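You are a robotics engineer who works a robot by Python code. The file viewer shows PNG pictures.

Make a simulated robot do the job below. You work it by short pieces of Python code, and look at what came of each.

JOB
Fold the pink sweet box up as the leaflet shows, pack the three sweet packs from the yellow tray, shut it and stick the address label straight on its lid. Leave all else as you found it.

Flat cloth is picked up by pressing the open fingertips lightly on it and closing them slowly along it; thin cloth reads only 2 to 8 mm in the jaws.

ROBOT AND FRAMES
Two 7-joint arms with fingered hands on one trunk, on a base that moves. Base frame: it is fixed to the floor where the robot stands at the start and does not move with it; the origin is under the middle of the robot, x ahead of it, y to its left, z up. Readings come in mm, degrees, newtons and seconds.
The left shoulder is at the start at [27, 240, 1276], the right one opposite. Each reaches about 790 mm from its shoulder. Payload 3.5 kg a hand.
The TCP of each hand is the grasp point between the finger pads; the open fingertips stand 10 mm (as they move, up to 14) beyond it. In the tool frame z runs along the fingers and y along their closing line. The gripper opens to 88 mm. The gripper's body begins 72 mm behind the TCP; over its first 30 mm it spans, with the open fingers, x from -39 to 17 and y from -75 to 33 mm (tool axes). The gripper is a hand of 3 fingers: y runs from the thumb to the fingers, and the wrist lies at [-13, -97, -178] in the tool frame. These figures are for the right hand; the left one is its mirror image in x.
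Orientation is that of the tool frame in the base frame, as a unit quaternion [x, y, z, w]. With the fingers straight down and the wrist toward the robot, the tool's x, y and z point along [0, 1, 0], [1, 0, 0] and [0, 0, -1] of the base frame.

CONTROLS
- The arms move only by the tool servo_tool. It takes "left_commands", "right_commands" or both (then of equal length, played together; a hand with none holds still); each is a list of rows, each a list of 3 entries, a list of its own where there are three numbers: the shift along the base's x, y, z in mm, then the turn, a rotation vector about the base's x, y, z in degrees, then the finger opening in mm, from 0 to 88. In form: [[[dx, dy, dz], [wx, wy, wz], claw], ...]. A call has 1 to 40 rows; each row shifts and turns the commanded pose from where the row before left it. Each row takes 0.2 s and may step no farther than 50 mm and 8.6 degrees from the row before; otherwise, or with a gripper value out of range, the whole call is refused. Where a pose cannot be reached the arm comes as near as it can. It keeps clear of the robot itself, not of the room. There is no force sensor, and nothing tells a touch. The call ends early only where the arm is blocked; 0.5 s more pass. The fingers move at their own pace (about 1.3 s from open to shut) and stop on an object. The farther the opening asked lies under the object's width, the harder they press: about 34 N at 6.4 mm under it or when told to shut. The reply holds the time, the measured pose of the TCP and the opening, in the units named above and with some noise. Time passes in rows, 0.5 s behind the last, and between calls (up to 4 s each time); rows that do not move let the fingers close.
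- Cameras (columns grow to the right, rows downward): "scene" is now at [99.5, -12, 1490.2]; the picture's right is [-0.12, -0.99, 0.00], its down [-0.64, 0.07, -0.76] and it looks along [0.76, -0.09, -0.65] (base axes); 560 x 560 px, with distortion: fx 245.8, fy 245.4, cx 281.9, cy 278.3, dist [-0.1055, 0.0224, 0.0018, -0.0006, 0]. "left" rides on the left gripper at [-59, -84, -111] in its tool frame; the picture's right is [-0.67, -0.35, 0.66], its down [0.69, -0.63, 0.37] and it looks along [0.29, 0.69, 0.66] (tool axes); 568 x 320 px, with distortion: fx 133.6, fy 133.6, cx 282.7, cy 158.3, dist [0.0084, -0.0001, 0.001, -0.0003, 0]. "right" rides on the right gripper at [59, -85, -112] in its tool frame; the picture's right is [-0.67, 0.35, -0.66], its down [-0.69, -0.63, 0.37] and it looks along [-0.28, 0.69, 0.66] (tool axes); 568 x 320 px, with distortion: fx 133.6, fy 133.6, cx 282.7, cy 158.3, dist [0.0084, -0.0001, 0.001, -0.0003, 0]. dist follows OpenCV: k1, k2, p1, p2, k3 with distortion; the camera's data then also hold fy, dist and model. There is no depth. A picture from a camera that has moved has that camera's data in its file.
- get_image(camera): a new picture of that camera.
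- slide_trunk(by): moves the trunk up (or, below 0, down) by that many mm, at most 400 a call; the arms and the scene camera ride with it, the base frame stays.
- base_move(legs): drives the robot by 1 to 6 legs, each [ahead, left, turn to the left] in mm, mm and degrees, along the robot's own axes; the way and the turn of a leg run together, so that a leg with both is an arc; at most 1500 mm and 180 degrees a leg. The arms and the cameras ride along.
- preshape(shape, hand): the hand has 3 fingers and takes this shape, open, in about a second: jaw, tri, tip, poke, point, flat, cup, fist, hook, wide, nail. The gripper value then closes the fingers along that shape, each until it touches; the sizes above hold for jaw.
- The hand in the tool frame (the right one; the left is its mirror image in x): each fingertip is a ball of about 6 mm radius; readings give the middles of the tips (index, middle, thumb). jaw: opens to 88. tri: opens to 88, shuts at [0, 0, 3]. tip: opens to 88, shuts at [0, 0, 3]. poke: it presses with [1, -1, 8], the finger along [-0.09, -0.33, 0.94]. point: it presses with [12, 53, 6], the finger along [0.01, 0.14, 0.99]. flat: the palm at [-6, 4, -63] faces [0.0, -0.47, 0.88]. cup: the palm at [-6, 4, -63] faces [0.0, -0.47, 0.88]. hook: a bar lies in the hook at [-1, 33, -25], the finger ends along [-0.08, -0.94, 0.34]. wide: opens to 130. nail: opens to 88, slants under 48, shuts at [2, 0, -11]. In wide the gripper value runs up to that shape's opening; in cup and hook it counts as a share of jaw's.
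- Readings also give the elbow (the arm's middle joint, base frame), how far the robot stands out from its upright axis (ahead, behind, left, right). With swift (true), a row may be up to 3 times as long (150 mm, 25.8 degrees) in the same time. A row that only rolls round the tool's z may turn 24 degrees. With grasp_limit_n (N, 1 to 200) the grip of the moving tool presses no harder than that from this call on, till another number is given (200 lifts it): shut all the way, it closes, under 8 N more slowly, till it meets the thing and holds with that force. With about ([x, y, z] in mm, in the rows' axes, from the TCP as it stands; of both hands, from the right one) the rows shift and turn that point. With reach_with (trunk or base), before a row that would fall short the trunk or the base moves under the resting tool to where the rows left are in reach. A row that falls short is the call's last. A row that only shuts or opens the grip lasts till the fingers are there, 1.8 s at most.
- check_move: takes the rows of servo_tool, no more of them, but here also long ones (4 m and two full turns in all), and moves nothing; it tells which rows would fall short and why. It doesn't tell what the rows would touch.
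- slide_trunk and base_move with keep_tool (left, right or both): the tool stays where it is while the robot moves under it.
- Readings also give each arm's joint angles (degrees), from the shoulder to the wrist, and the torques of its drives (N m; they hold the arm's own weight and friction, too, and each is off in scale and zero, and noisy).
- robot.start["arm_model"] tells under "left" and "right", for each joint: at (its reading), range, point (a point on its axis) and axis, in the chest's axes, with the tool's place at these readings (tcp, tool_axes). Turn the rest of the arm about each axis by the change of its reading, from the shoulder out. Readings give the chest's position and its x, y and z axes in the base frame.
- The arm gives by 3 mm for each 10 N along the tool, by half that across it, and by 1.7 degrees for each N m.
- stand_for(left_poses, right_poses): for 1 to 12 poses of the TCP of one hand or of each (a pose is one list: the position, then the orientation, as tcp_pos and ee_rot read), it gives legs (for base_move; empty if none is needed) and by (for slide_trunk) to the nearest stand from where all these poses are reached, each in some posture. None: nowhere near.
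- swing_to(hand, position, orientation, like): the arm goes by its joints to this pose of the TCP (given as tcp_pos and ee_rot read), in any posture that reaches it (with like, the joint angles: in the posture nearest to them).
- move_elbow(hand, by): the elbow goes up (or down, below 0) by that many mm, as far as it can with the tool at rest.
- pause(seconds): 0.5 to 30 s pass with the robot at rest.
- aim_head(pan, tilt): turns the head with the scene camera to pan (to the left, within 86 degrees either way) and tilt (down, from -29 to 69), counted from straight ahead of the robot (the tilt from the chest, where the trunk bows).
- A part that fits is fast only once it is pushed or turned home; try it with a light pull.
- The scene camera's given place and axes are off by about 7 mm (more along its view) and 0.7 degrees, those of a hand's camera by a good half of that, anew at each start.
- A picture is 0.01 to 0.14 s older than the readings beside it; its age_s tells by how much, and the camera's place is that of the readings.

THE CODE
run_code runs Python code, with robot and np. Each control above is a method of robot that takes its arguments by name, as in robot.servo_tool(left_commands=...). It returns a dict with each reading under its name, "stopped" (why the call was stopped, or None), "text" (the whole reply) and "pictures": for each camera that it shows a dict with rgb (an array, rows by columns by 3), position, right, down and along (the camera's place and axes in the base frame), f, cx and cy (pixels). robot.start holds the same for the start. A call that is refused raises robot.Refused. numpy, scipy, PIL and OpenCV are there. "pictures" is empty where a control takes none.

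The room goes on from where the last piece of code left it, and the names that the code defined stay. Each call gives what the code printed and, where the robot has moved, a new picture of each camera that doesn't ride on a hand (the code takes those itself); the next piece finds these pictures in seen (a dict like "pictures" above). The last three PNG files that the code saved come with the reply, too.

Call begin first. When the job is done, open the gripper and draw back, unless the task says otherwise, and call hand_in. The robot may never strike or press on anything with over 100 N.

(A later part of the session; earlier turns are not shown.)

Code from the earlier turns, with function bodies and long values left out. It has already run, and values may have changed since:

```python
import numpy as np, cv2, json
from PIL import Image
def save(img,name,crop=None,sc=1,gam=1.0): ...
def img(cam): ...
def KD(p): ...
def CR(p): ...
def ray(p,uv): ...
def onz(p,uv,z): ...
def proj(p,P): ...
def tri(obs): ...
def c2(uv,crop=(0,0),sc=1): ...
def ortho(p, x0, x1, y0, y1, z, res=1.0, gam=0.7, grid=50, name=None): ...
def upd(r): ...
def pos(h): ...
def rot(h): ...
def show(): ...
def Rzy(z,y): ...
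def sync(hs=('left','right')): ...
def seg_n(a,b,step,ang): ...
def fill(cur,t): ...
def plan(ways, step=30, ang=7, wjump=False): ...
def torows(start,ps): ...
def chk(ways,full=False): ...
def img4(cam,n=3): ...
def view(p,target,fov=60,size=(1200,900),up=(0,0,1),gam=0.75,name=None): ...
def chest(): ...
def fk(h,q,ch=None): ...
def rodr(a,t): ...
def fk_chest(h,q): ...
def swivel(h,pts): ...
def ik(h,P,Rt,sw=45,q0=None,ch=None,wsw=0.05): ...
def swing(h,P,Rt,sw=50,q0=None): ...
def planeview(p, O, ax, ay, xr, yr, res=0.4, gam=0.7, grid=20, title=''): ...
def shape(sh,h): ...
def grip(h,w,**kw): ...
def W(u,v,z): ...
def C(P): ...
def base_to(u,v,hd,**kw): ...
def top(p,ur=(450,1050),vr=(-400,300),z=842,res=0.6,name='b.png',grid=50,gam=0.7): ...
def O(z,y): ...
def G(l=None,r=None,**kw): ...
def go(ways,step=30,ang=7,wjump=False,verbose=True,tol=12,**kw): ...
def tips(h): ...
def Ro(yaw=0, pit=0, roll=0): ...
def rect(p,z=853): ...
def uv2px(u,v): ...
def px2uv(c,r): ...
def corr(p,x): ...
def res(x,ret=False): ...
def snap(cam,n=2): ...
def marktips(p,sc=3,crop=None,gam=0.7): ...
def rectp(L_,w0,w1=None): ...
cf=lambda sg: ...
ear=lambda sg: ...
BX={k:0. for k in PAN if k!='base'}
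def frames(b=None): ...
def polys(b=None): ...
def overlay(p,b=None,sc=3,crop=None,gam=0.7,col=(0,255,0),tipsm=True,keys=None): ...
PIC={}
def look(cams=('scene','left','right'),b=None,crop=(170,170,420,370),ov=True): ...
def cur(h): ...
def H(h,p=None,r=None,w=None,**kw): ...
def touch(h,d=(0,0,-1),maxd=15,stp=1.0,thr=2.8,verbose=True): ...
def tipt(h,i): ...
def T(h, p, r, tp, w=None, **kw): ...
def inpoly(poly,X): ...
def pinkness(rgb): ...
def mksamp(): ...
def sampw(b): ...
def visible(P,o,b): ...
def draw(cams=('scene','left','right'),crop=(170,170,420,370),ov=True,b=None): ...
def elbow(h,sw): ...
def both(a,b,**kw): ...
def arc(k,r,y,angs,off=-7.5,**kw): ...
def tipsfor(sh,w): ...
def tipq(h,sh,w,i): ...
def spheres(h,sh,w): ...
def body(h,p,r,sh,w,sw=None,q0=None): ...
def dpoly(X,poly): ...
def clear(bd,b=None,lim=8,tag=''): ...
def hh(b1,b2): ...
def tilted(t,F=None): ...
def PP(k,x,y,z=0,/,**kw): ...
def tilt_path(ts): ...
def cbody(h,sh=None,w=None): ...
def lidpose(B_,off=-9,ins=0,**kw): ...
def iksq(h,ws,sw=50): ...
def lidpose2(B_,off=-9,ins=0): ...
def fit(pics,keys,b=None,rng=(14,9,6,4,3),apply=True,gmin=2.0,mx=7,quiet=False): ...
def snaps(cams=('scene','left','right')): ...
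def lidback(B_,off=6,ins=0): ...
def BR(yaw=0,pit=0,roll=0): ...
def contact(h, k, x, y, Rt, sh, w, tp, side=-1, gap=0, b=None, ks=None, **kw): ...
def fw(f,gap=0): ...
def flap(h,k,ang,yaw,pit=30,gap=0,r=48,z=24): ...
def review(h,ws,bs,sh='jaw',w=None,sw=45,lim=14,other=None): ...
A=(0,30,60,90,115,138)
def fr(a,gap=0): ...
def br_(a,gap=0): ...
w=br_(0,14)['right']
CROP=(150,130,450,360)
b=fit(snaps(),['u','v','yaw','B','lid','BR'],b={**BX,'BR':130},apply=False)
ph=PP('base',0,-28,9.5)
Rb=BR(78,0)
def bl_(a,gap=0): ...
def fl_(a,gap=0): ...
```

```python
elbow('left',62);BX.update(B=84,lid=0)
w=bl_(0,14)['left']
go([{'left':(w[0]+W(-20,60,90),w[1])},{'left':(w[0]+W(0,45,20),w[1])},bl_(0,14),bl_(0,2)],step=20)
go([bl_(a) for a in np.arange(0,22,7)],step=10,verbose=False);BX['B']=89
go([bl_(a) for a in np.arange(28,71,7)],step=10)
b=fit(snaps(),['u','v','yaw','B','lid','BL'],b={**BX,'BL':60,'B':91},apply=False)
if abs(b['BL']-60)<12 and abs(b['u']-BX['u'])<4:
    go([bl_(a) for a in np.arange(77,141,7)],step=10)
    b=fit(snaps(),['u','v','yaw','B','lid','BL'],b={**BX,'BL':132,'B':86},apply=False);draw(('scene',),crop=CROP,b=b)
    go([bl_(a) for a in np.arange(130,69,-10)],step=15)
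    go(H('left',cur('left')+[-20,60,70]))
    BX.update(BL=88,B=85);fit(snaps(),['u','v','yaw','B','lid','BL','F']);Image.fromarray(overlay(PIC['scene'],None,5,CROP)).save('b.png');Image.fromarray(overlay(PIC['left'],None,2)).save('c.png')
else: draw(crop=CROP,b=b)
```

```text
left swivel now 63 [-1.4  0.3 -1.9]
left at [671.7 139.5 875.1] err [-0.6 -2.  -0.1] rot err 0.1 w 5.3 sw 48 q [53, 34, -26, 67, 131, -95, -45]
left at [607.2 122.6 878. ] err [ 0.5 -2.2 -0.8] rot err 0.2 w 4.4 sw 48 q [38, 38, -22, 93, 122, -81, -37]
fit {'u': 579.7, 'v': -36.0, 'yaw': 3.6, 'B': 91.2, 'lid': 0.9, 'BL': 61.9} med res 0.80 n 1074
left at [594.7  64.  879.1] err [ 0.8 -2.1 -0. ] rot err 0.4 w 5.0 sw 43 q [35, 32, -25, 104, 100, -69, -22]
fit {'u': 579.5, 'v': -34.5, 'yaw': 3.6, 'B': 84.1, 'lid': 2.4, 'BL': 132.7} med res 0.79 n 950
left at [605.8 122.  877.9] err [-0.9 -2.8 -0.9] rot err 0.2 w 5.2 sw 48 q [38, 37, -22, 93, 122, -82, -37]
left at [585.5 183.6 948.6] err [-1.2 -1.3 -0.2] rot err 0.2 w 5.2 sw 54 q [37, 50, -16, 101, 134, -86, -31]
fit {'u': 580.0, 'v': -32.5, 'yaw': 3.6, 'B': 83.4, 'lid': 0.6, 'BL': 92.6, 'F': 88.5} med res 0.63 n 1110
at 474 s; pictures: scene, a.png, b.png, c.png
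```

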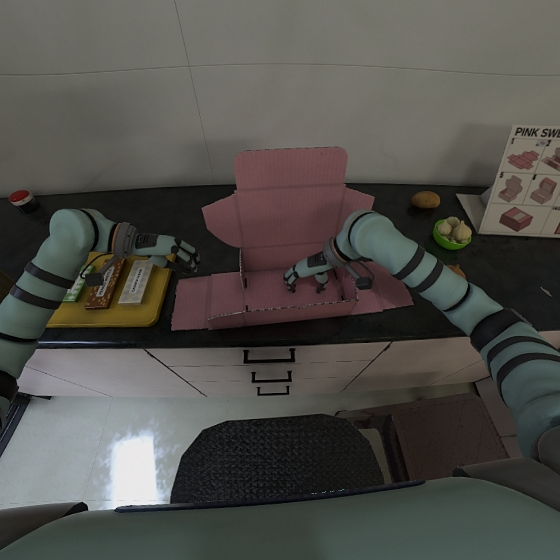

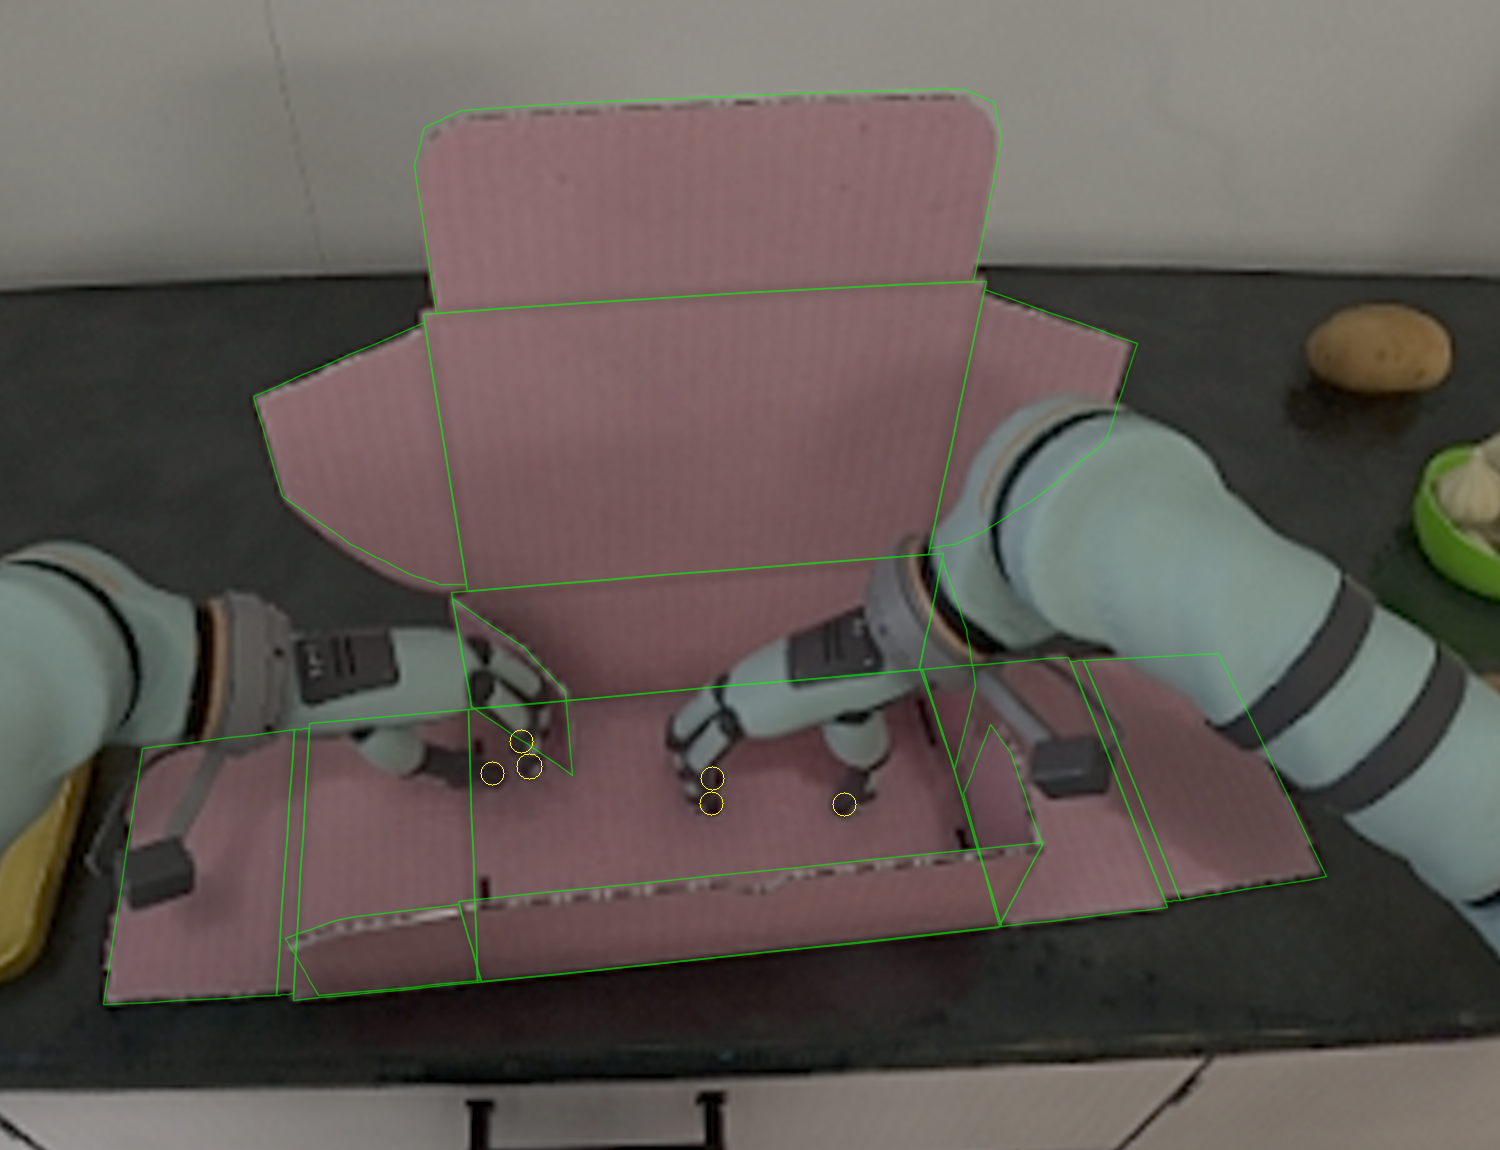

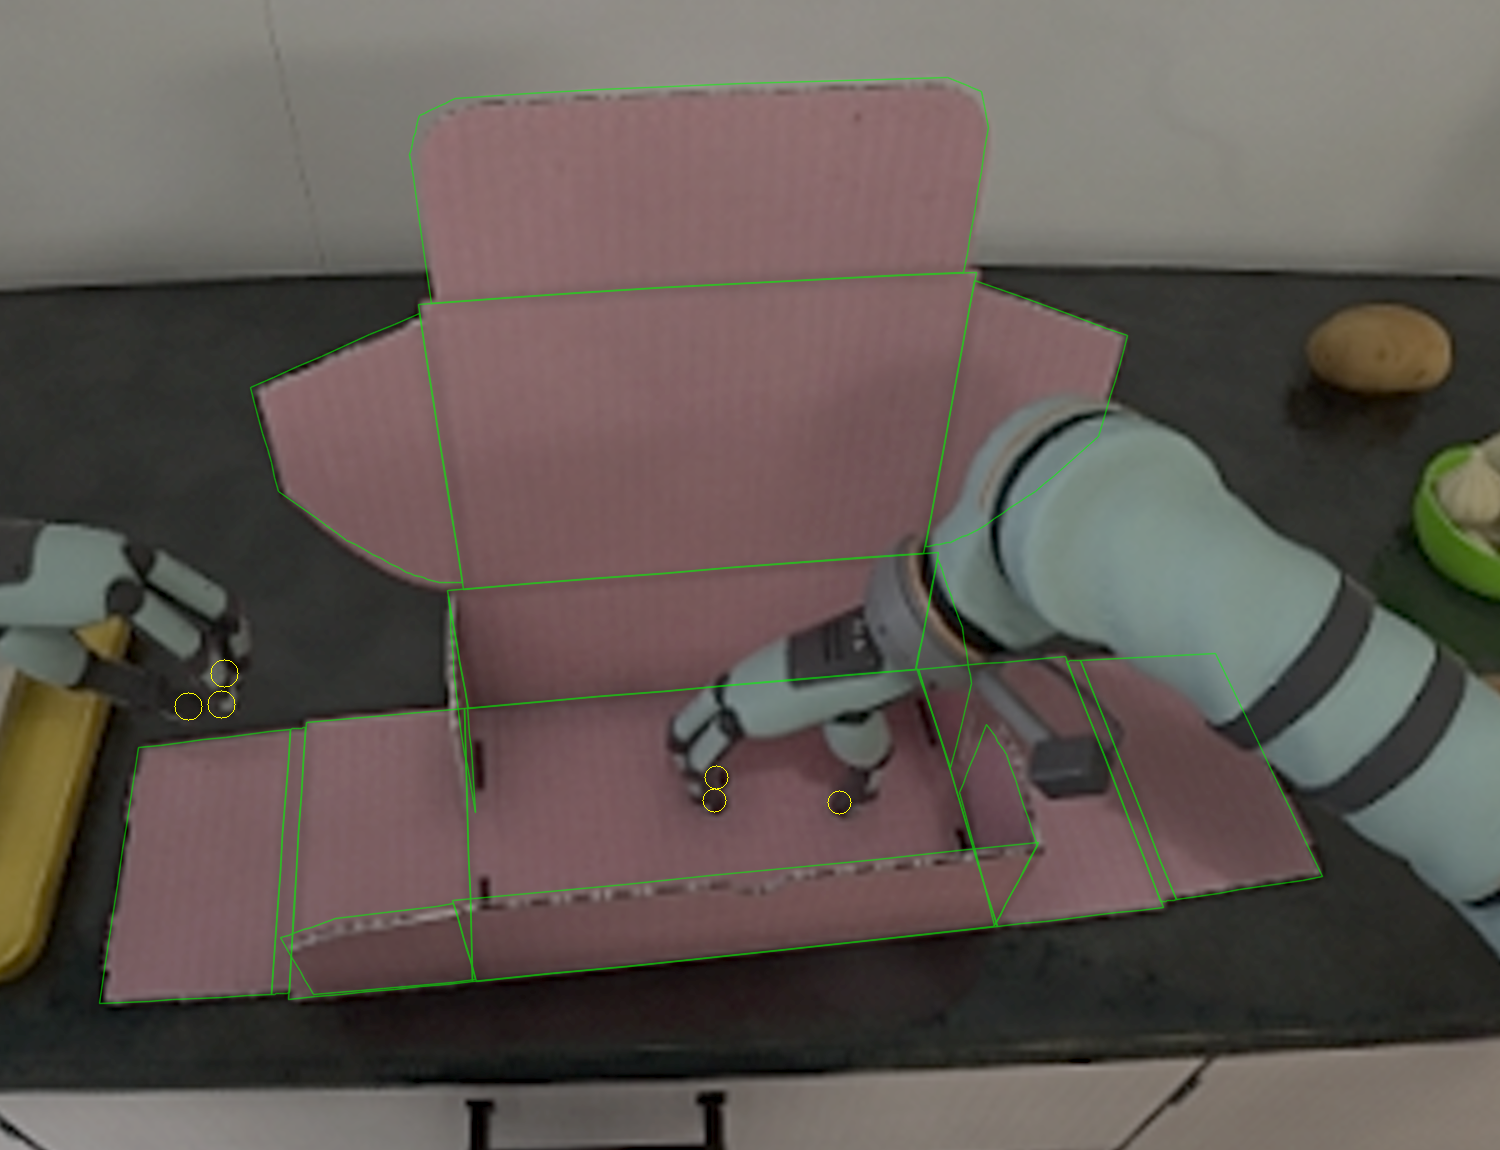

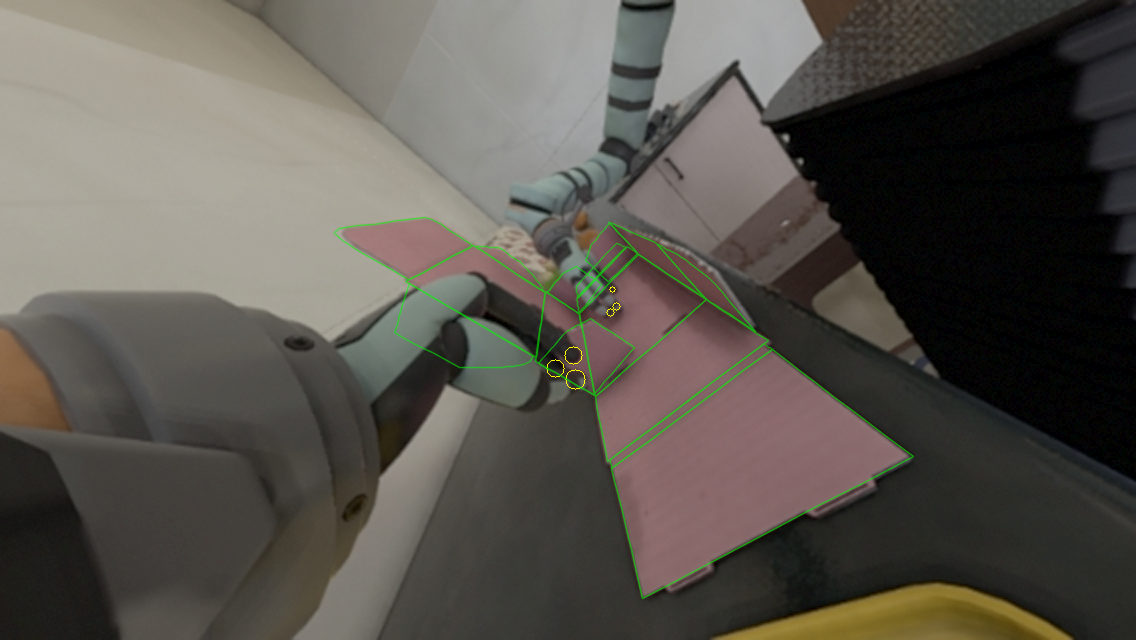

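```python
def fl_(a,gap=0): return flap('left','FL',a,-np.interp(a,[0,60,135],[62,72,102]),pit=np.interp(a,[0,60],[32,28]),gap=gap,z=22)
review('left',[fl_(0,20)]+[fl_(a) for a in A],[{}]+[{'FL':a} for a in A],other=cbody('right'),sw=50)
w=fl_(0,20)['left'];pre=[{'left':(w[0]+W(0,30,90),w[1])},fl_(0,20),fl_(0,2)]
r=chk(pre+[fl_(a) for a in A])
if 'every row' in r['text']:
    go(pre,step=20)
    go([fl_(a) for a in np.arange(0,22,7)],step=10,verbose=False);BX['F']=90
    go([fl_(a) for a in np.arange(28,71,7)],step=10)
    b=fit(snaps(),['u','v','yaw','F','FL'],b={**BX,'FL':60,'F':92},apply=False);draw(('scene','left'),crop=CROP,b=b)
```

```text
{} e0 q[-3, 44, -19, 140, 71, -47, -10] mid-idx 165 tray500_285:81 | 
{'FL': 0} e0 q[1, 44, -19, 137, 74, -47, -10] mid-idx 153 tray500_285:70 | mid-FL:0 midtip-FL:3
{'FL': 30} e0 q[7, 44, -16, 131, 87, -55, -16] mid-idx 148 tray500_285:56 | mid-FL:0 midtip-FL:5 thumbtip-L:14
{'FL': 60} e0 q[16, 43, -18, 124, 95, -60, -19] mid-idx 130 tray500_285:56 | mid-FL:0 midtip-FL:5 idx-FL:10 idxtip-FL:12 thumbtip-L:14
{'FL': 90} e0 q[26, 41, -23, 112, 110, -68, -29] mid-idx 102 tray500_285:58 | mid-FL:0 midtip-FL:5 idx-FL:6 idxtip-FL:8
{'FL': 115} e0 q[34, 39, -28, 104, 119, -74, -35] mid-idx 74 tray500_360:53 | mid-FL:0 idx-FL:1 idxtip-FL:3 midtip-FL:5
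{'FL': 138} e0 q[39, 36, -31, 99, 125, -79, -38] mid-idx 55 tray500_285:49 | idx-FL:0 idxtip-FL:2 mid-FL:4 midtip-FL:8
left hand would fall short: row 1, 2 (row 1: joint 4 at its end (1 is at the shoulder); short by 19.0 mm and 4.0 degrees; another posture of the arm reaches the last pose; with reach_with the robot looks for a place from which the rows are in reach)
left fingertips at the last pose, as now bent (base frame): [[541.0, -28.0, 879.0], [556.0, -32.0, 880.0], [551.0, -14.0, 873.0]]
at 474 s; pictures: scene
```

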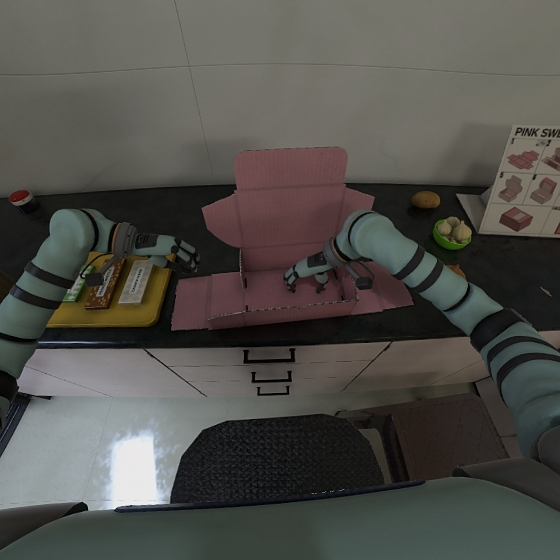

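```python
def fl_(a,gap=0): return flap('left','FL',a,-np.interp(a,[0,60,135],[72,75,102]),pit=np.interp(a,[0,60],[30,28]),gap=gap,z=22)
w=fl_(0,12)['left'];print(C(w[0]))
pre=[{'left':(w[0]+W(40,90,45),w[1])},{'left':(w[0]+W(0,70,20),w[1])},fl_(0,12),fl_(0,2)]
review('left',pre,[{}]*4,other=cbody('right'),sw=50)
r=chk(pre+[fl_(a) for a in A])
if 'every row' in r['text']:
    go(pre,step=20)
    go([fl_(a) for a in np.arange(0,22,7)],step=10,verbose=False);BX['F']=90
    go([fl_(a) for a in np.arange(28,71,7)],step=10)
    b=fit(snaps(),['u','v','yaw','F','FL'],b={**BX,'FL':60,'F':92},apply=False);draw(('scene','left'),crop=CROP,b=b)
```

```text
[456.7 124.7 877.1]
Traceback (most recent call last):
  File "code83", line 5, in <module>
    review('left',pre,[{}]*4,other=cbody('right'),sw=50)
    ~~~~~~^^^^^^^^^^^^^^^^^^^^^^^^^^^^^^^^^^^^^^^^^^^^^^
  File "code73", line 9, in review
    t=wv[h];o=ik(h,t[0],t[1],sw,q0=q);q=o[2];ww=w if w is not None else (t[2] if t[2] is not None else CMD[h][2])
                                                                                 ~^^^
IndexError: tuple index out of range
at 474 s; pictures: none, as the robot has not moved
```

```python
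review('left',pre,[{}]*4,other=cbody('right'),sw=50,w=4)
r=chk(pre+[fl_(a) for a in A])
if 'every row' in r['text']:
    go(pre,step=20)
    go([fl_(a) for a in np.arange(0,22,7)],step=10,verbose=False);BX['F']=90
    go([fl_(a) for a in np.arange(28,71,7)],step=10)
    b=fit(snaps(),['u','v','yaw','F','FL'],b={**BX,'FL':60,'F':92},apply=False);draw(('scene','left'),crop=CROP,b=b)
```

```text
{} e0 q[5, 46, 4, 127, 117, -74, -24] mid-idx 224 tray500_285:51 | 
{} e0 q[-3, 43, 1, 133, 111, -70, -27] mid-idx 217 tray500_285:56 | 
{} e0 q[4, 44, -17, 135, 90, -57, -20] mid-idx 158 tray500_285:68 | mid-FL:12
{} e0 q[5, 44, -17, 133, 91, -57, -20] mid-idx 152 tray500_285:64 | mid-FL:2 midtip-FL:5
every row is in reach
left fingertips at the last pose, as now bent (base frame): [[541.0, -28.0, 879.0], [556.0, -32.0, 880.0], [551.0, -14.0, 873.0]]
left at [467.8 124.4 878.9] err [ 1.1 -0.9  1.5] rot err 0.3 w 5.2 sw 45 q [4, 39, -14, 133, 92, -63, -20]
left at [529.8 122.8 878.4] err [ 0.4 -1.3  0.3] rot err 0.4 w 5.7 sw 46 q [19, 40, -17, 118, 104, -68, -25]
fit {'u': 580.1, 'v': -33.7, 'yaw': 3.6, 'F': 90.5, 'FL': 70.4} med res 0.61 n 969
at 480 s; pictures: scene, a.png, b.png
```

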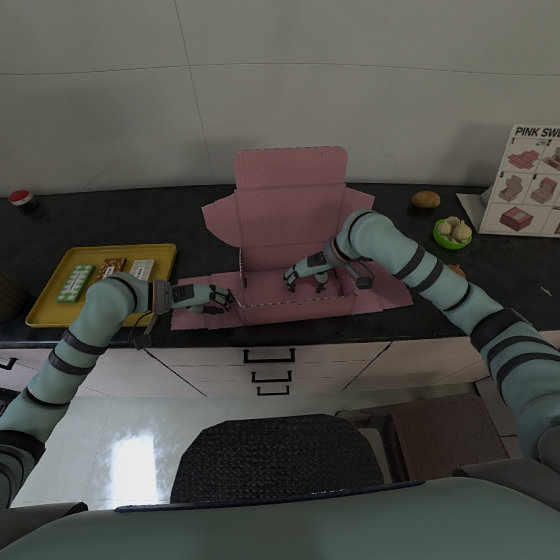

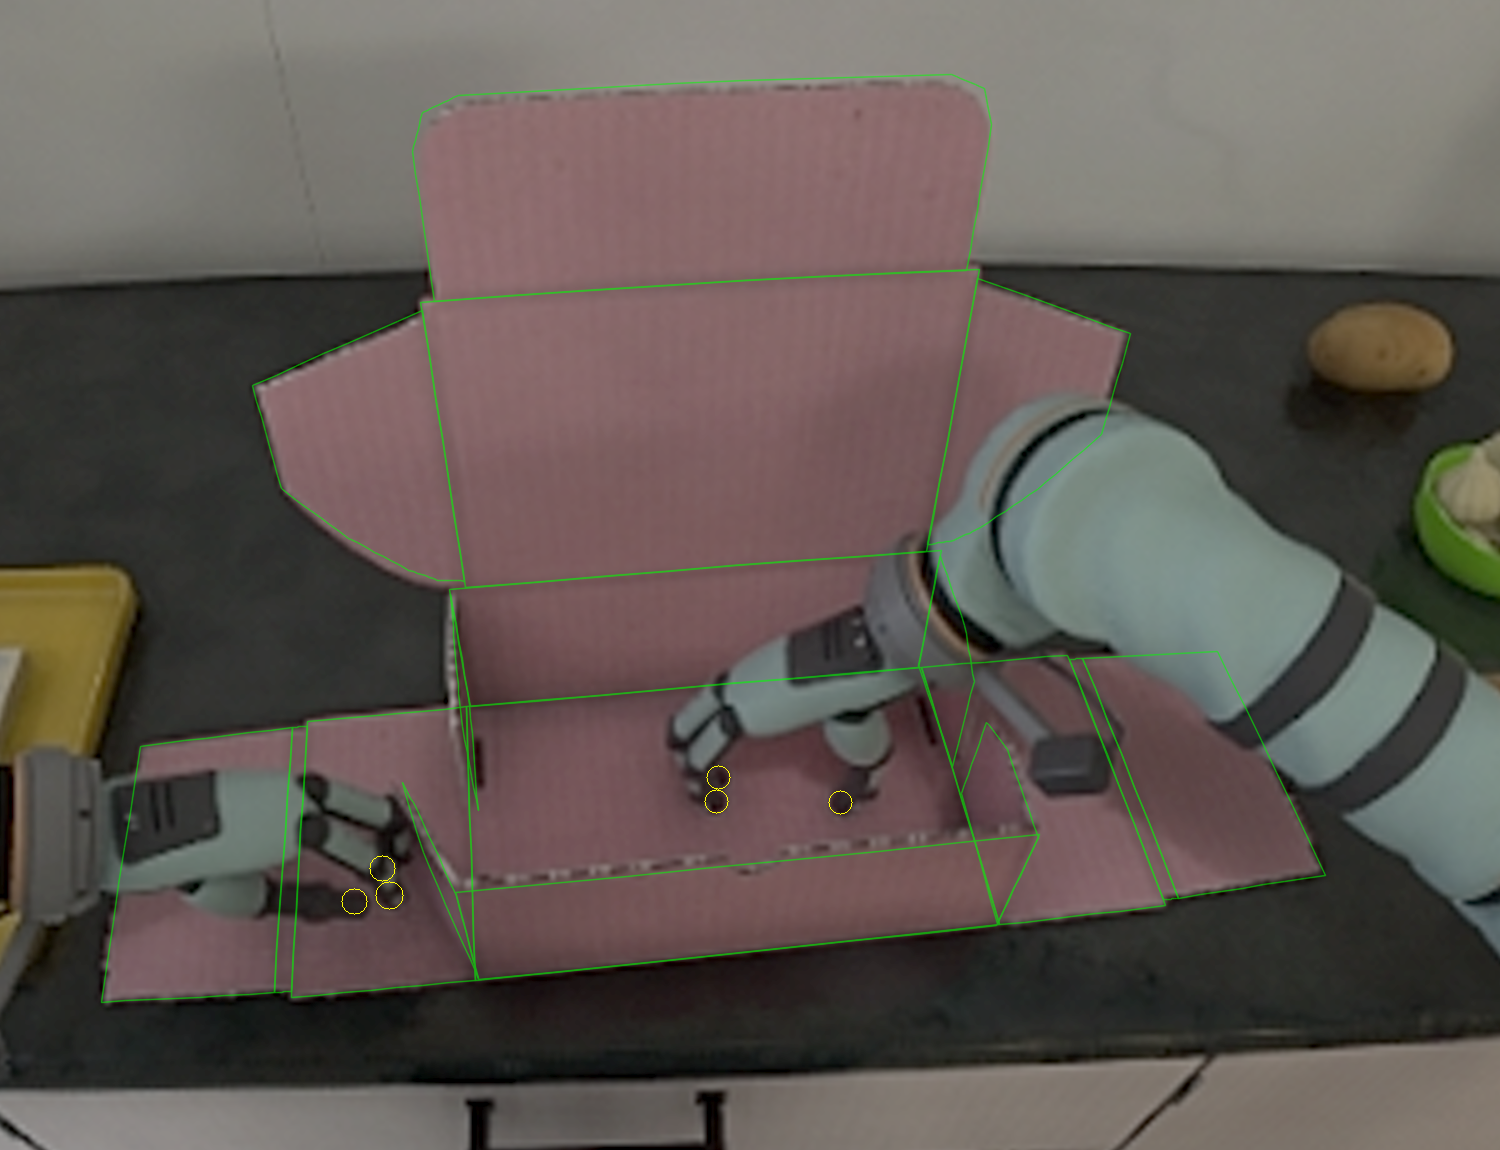

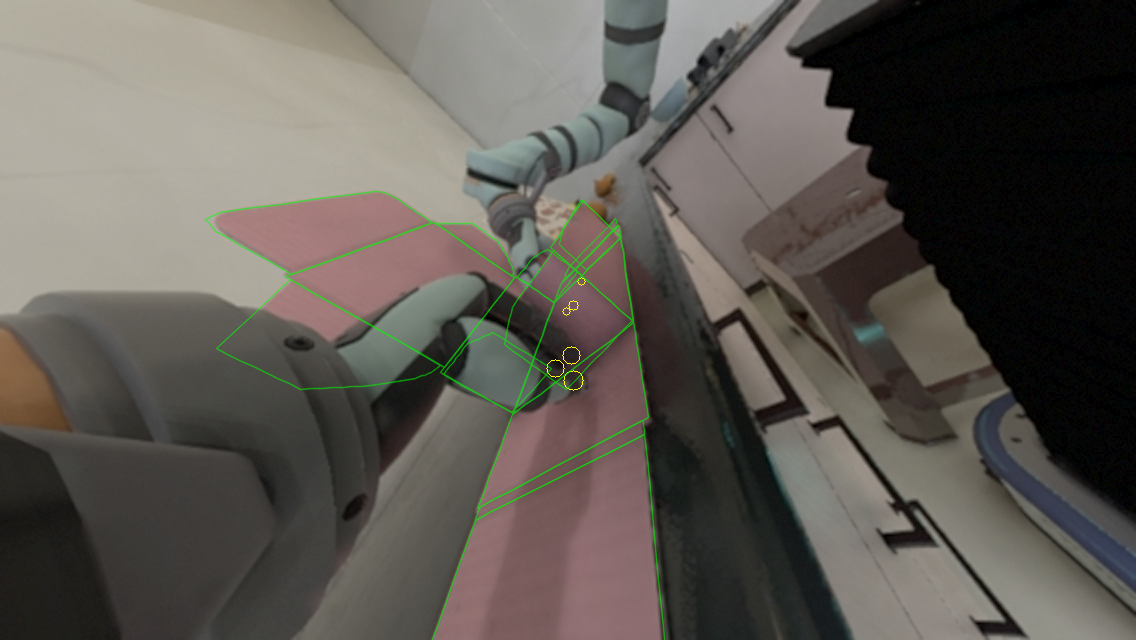

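```python
go([fl_(a) for a in list(np.arange(77,134,7))+[138]],step=10)
b=fit(snaps(),['u','v','yaw','F','FL'],b={**BX,'FL':132,'F':86},apply=False)
go([fl_(a) for a in np.arange(130,69,-10)],step=15)
go([H('left',cur('left')+[20,50,60]),H('left',[590,170,990],BR(-40,0))])
BX.update(FL=88,F=87);fit(snaps(),['u','v','yaw','B','lid','BL','F','FL','FR','BR']);draw(crop=CROP)
```

```text
left at [548.1  60.5 878.3] err [ 1.  -1.5  0.2] rot err 0.2 w 5.7 sw 46 q [38, 33, -28, 99, 123, -83, -36]
fit {'u': 580.5, 'v': -32.4, 'yaw': 3.5, 'F': 89.7, 'FL': 131.9} med res 0.59 n 817
left at [528.2 122.9 879.5] err [-1.1 -1.1  1.4] rot err 0.2 w 5.0 sw 47 q [19, 40, -18, 118, 104, -68, -24]
left at [590.8 169.3 988.5] err [ 0.8 -0.7 -1.5] rot err 0.0 w 5.0 sw 70 q [57, 60, -34, 124, 94, -92, 57]
fit {'u': 579.7, 'v': -33.2, 'yaw': 3.6, 'B': 82.3, 'lid': 2.8, 'BL': 91.2, 'F': 87.6, 'FL': 87.8, 'FR': 92.4, 'BR': 94.3} med res 0.76 n 1069
at 487 s; pictures: scene, a.png, b.png, c.png
```

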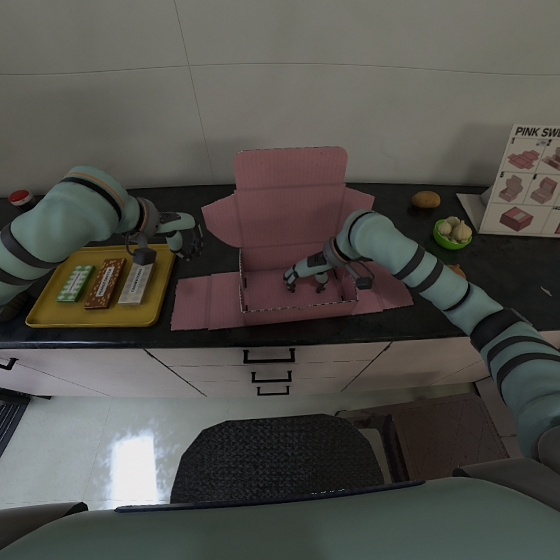

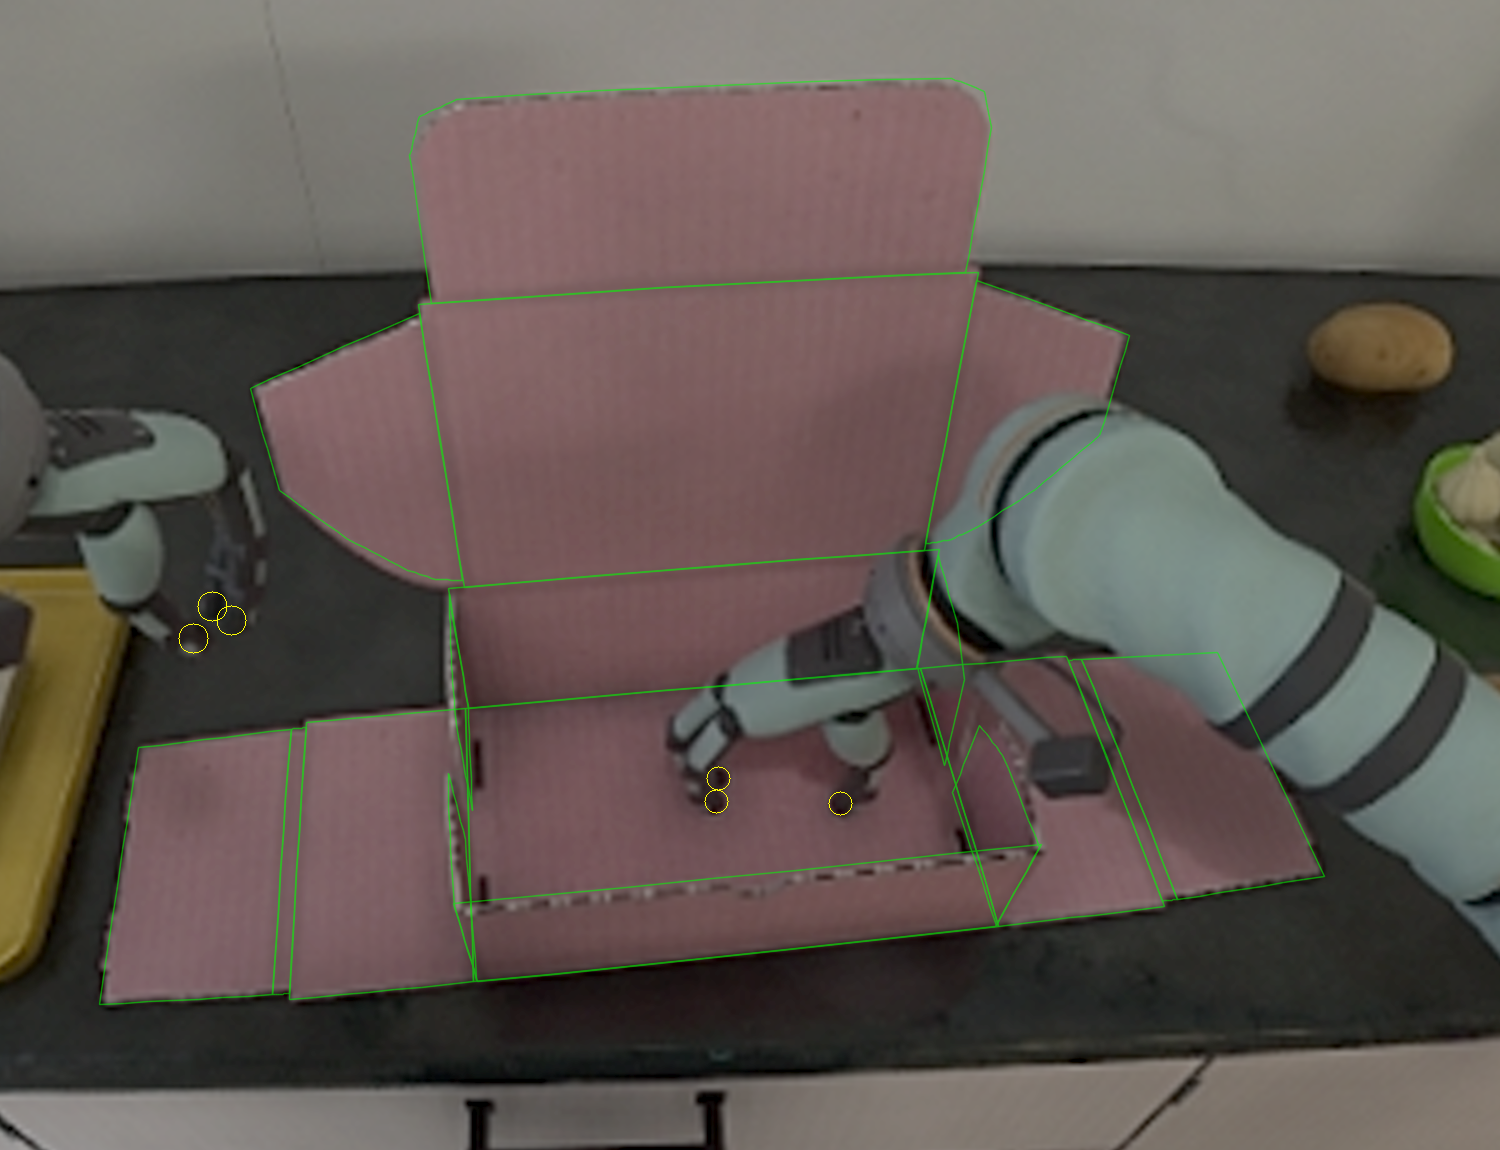

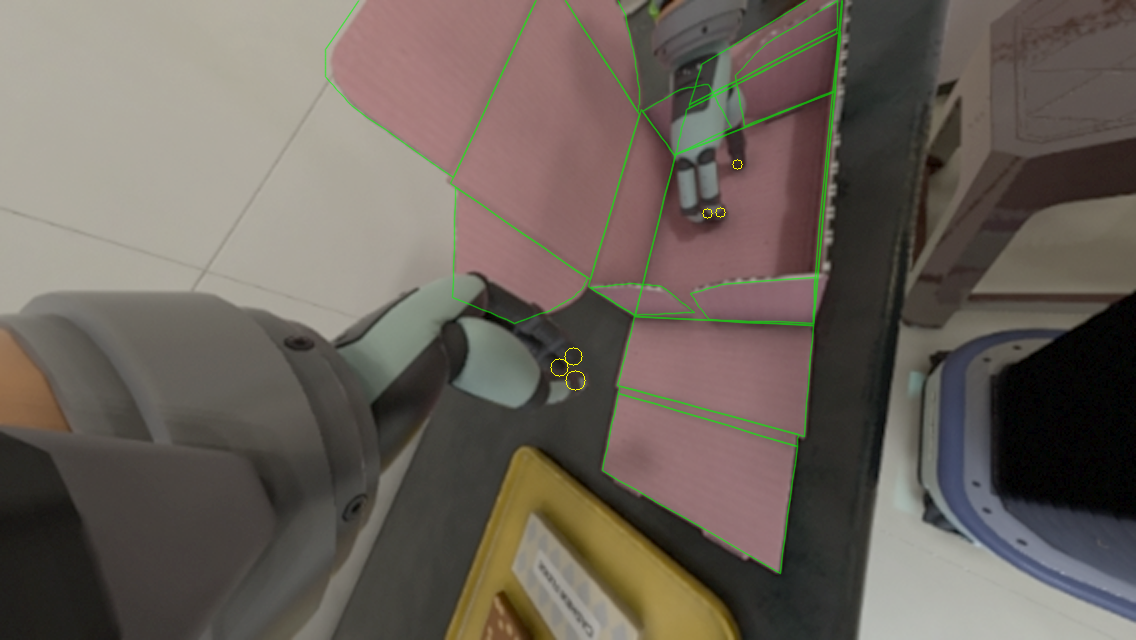

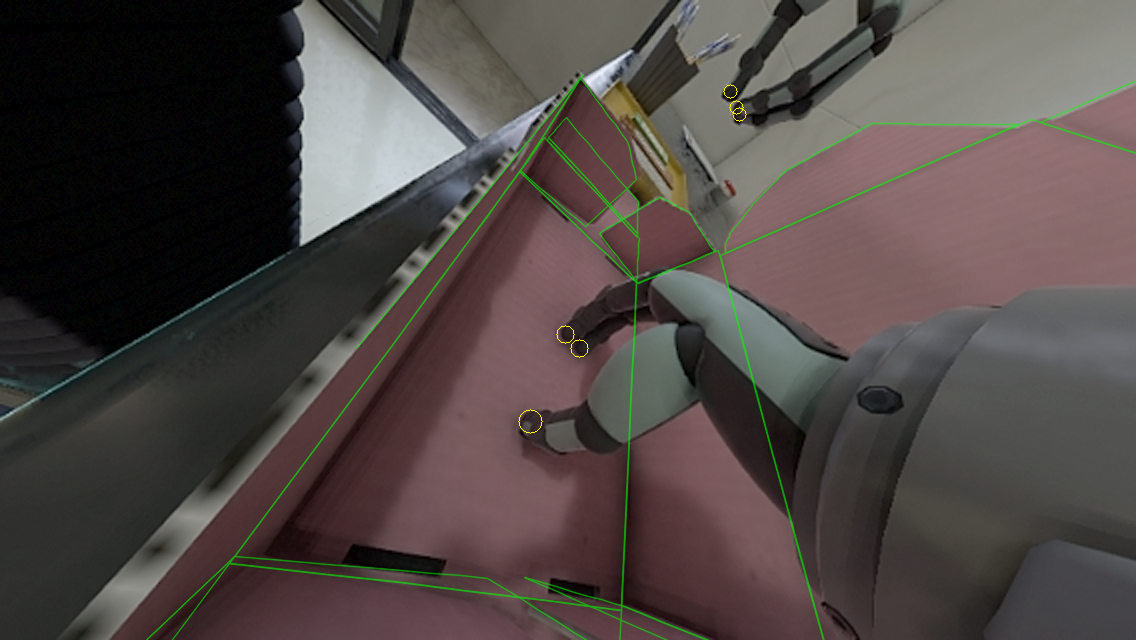

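```python
BX.update(B=84,lid=0,FR=88,BR=89,BL=90,FL=88)
go(H('right',cur('right')+[-5,0,125]),step=20);go(H('right',[570,-260,990],Ro(10,-6),46))
go(H('left',[580,200,990],Ro(-10,-6),46))
r=upd(robot.slide_trunk(by=130,keep_tool='both'));sync();robot.aim_head(pan=-3,tilt=52);elbow('left',50);elbow('right',50)
shape('nail','left');grip('left',46);shape('nail','right');grip('right',46)
CROP=(150,170,430,390)
fit(snaps(),['u','v','yaw'])
pl=PP('base',71+12,232);pr=PP('base',71+12,-232);print(pl,pr)
Rn=Ro(0,-6)
go([both(T('left',[pl[0],pl[1],900],Rn,tipt('left',0)),T('right',[pr[0],pr[1],900],Rn,tipt('right',0))),both(T('left',[pl[0],pl[1],858],Rn,tipt('left',0)),T('right',[pr[0],pr[1],858],Rn,tipt('right',0)))],step=20)
touch('left',thr=2.0,maxd=7);touch('right',thr=3.2,maxd=7)
snaps();draw(('scene',),crop=CROP)
```

```text
right at [575.7 -62.3 981.9] err [-2.5 -0.1  0.9] rot err 0.6 w 48.2 sw 62 q [59, 48, -34, 112, 115, -95, 12]
right at [ 569.  -260.5  988.5] err [-1.  -0.5 -1.5] rot err 0.7 w 46.4 sw 86 q [42, 86, -24, 130, 98, -89, 74]
left at [580.5 199.1 988. ] err [ 0.5 -0.9 -2. ] rot err 0.2 w 44.5 sw 78 q [65, 65, -43, 128, 97, -107, 94]
left swivel now 53 [-0.4 -0.2  0.6]
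right swivel now 51 [-0.5  0.1 -0.8]
fit {'u': 580.7, 'v': -33.9, 'yaw': 3.8} med res 0.74 n 1272
[648.3 203.1 853.5] [ 678.8 -259.9  853.5]
left at [618.2 202.1 851.4] err [-1.1 -0.9  1.7] rot err 0.2 w 46.8 sw 50 q [29, 31, -39, 89, 43, -80, 66]
right at [ 650.  -259.7  850.1] err [-0.1  0.4 -0.2] rot err 0.3 w 45.3 sw 44 q [23, 32, -21, 82, 46, -75, 44]
left touch [(1.3, 858.4, 10.4), (1.8, 857.8, 10.8), (2.5, 857.6, 10.2)] 
 tips [[647.6, 203.6, 857.6], [619.2, 211.9, 889.9], [590.0, 203.7, 863.0]] cmd [619.3 203.  846.7]
right touch [(-0.9, 856.6, 10.9), (-0.4, 856.2, 9.2), (0.6, 856.2, 8.8), (1.6, 856.2, 8.2), (2.7, 856.3, 6.2), (3.7, 856.3, 5.3)] 
 tips [[678.9, -262.1, 856.3], [650.8, -268.7, 888.5], [622.8, -262.2, 860.7]] cmd [ 650.2 -260.1  844.3]
at 512 s; pictures: scene, a.png
```

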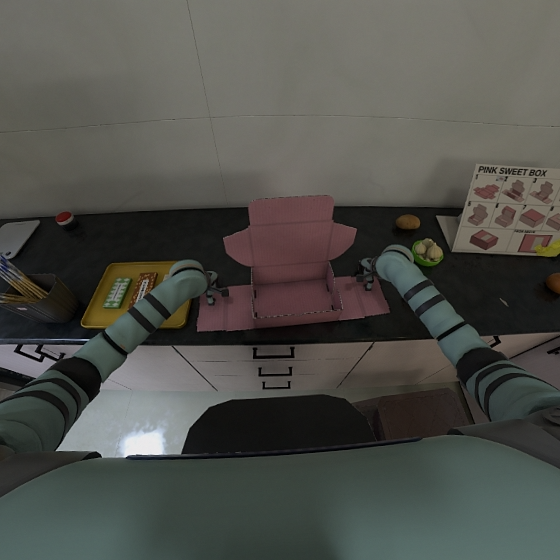

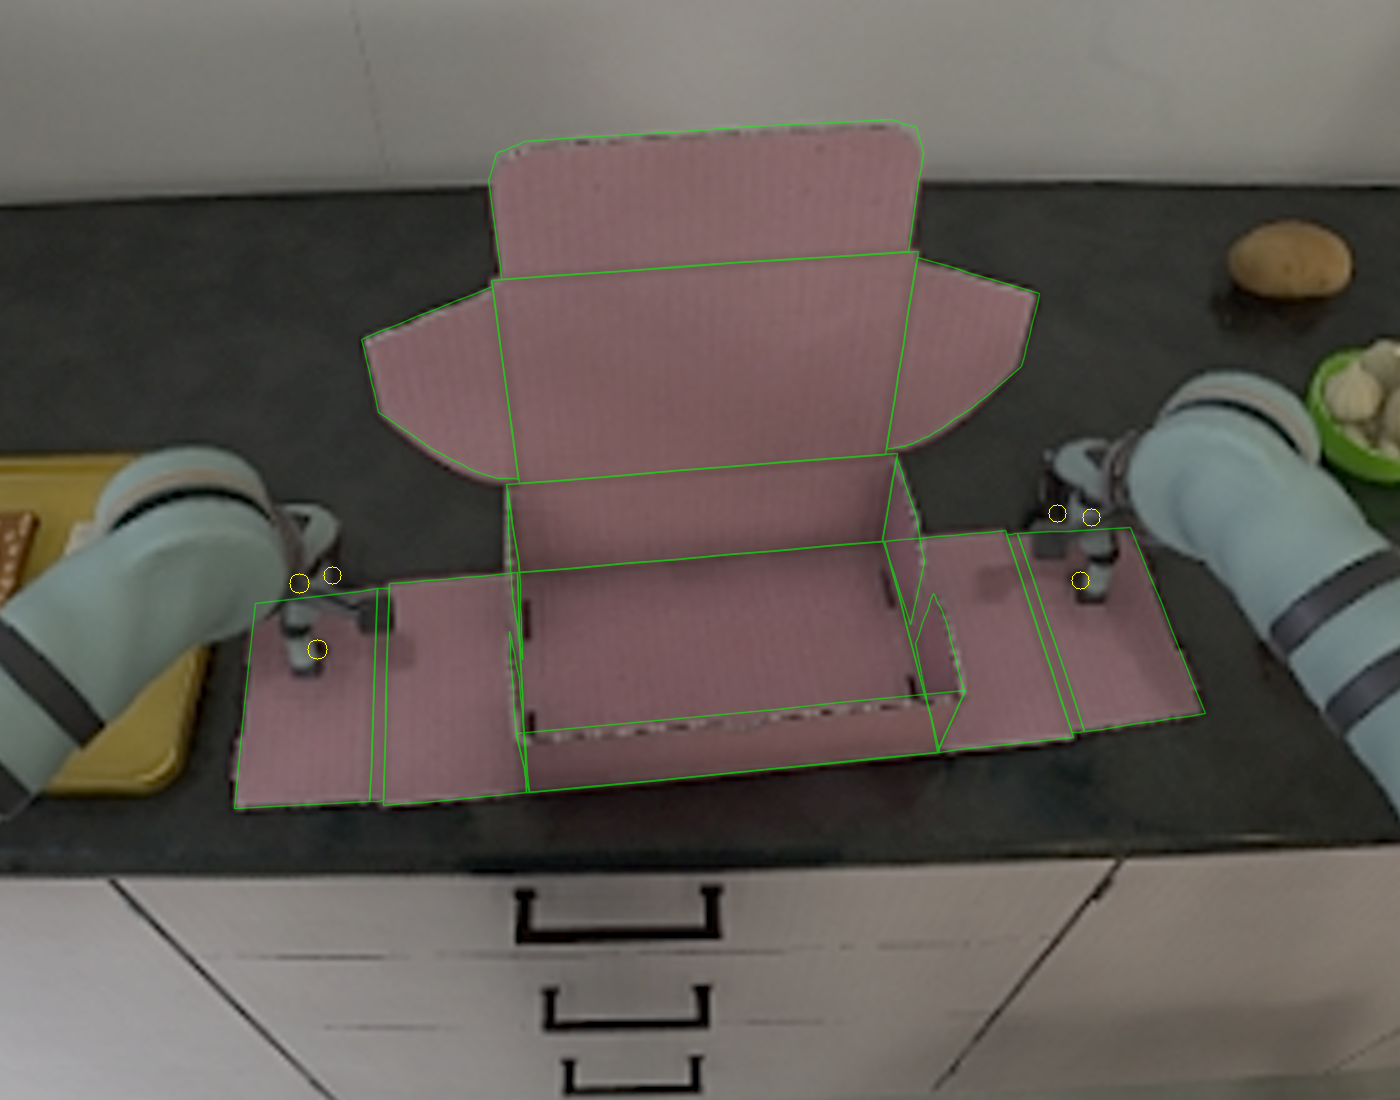

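```python
go(G(l=(cur('left')+[0,0,-1],),r=(cur('right')+[0,0,2],)),verbose=False)
go([G(l=(cur('left')+[-12,0,0],),r=(cur('right')+[-48,0,0],)),G(l=(cur('left')+[-73,0,0],),r=(cur('right')+[-112,0,0],))],step=5)
print(tips('left')[0],tips('right')[0])
go(G(l=(cur('left')+[8,0,0],),r=(cur('right')+[8,0,0],)),step=4,verbose=False)
go(G(l=(cur('left')+[0,20,110],),r=(cur('right')+[0,-20,110],)))
BX.update(u=498,yaw=-1);fit(snaps(),['u','v','yaw','B','F']);draw(('scene','right'),crop=CROP)
```

```text
left at [546.4 202.7 849.5] err [ 0.1 -0.3  3.8] rot err 0.3 w 47.3 sw 48 q [18, 34, -39, 105, 39, -86, 72]
right at [ 539.2 -259.9  848.3] err [1.1 0.2 2. ] rot err 0.8 w 45.3 sw 46 q [4, 36, -19, 107, 42, -80, 52]
[577.2 202.4 857.5] [ 568.2 -259.9  856.5]
left at [553.2 222.1 959. ] err [-1.1 -0.9  3.3] rot err 0.3 w 48.5 sw 49 q [24, 39, -30, 118, 60, -107, 79]
right at [ 546.7 -281.5  955.6] err [ 0.5 -1.4 -0.7] rot err 0.4 w 47.2 sw 49 q [9, 44, -10, 119, 62, -100, 61]
fit {'u': 497.1, 'v': -29.2, 'yaw': -0.7, 'B': 86.8, 'F': 86.0} med res 0.59 n 1002
at 520 s; pictures: scene, a.png, b.png
```

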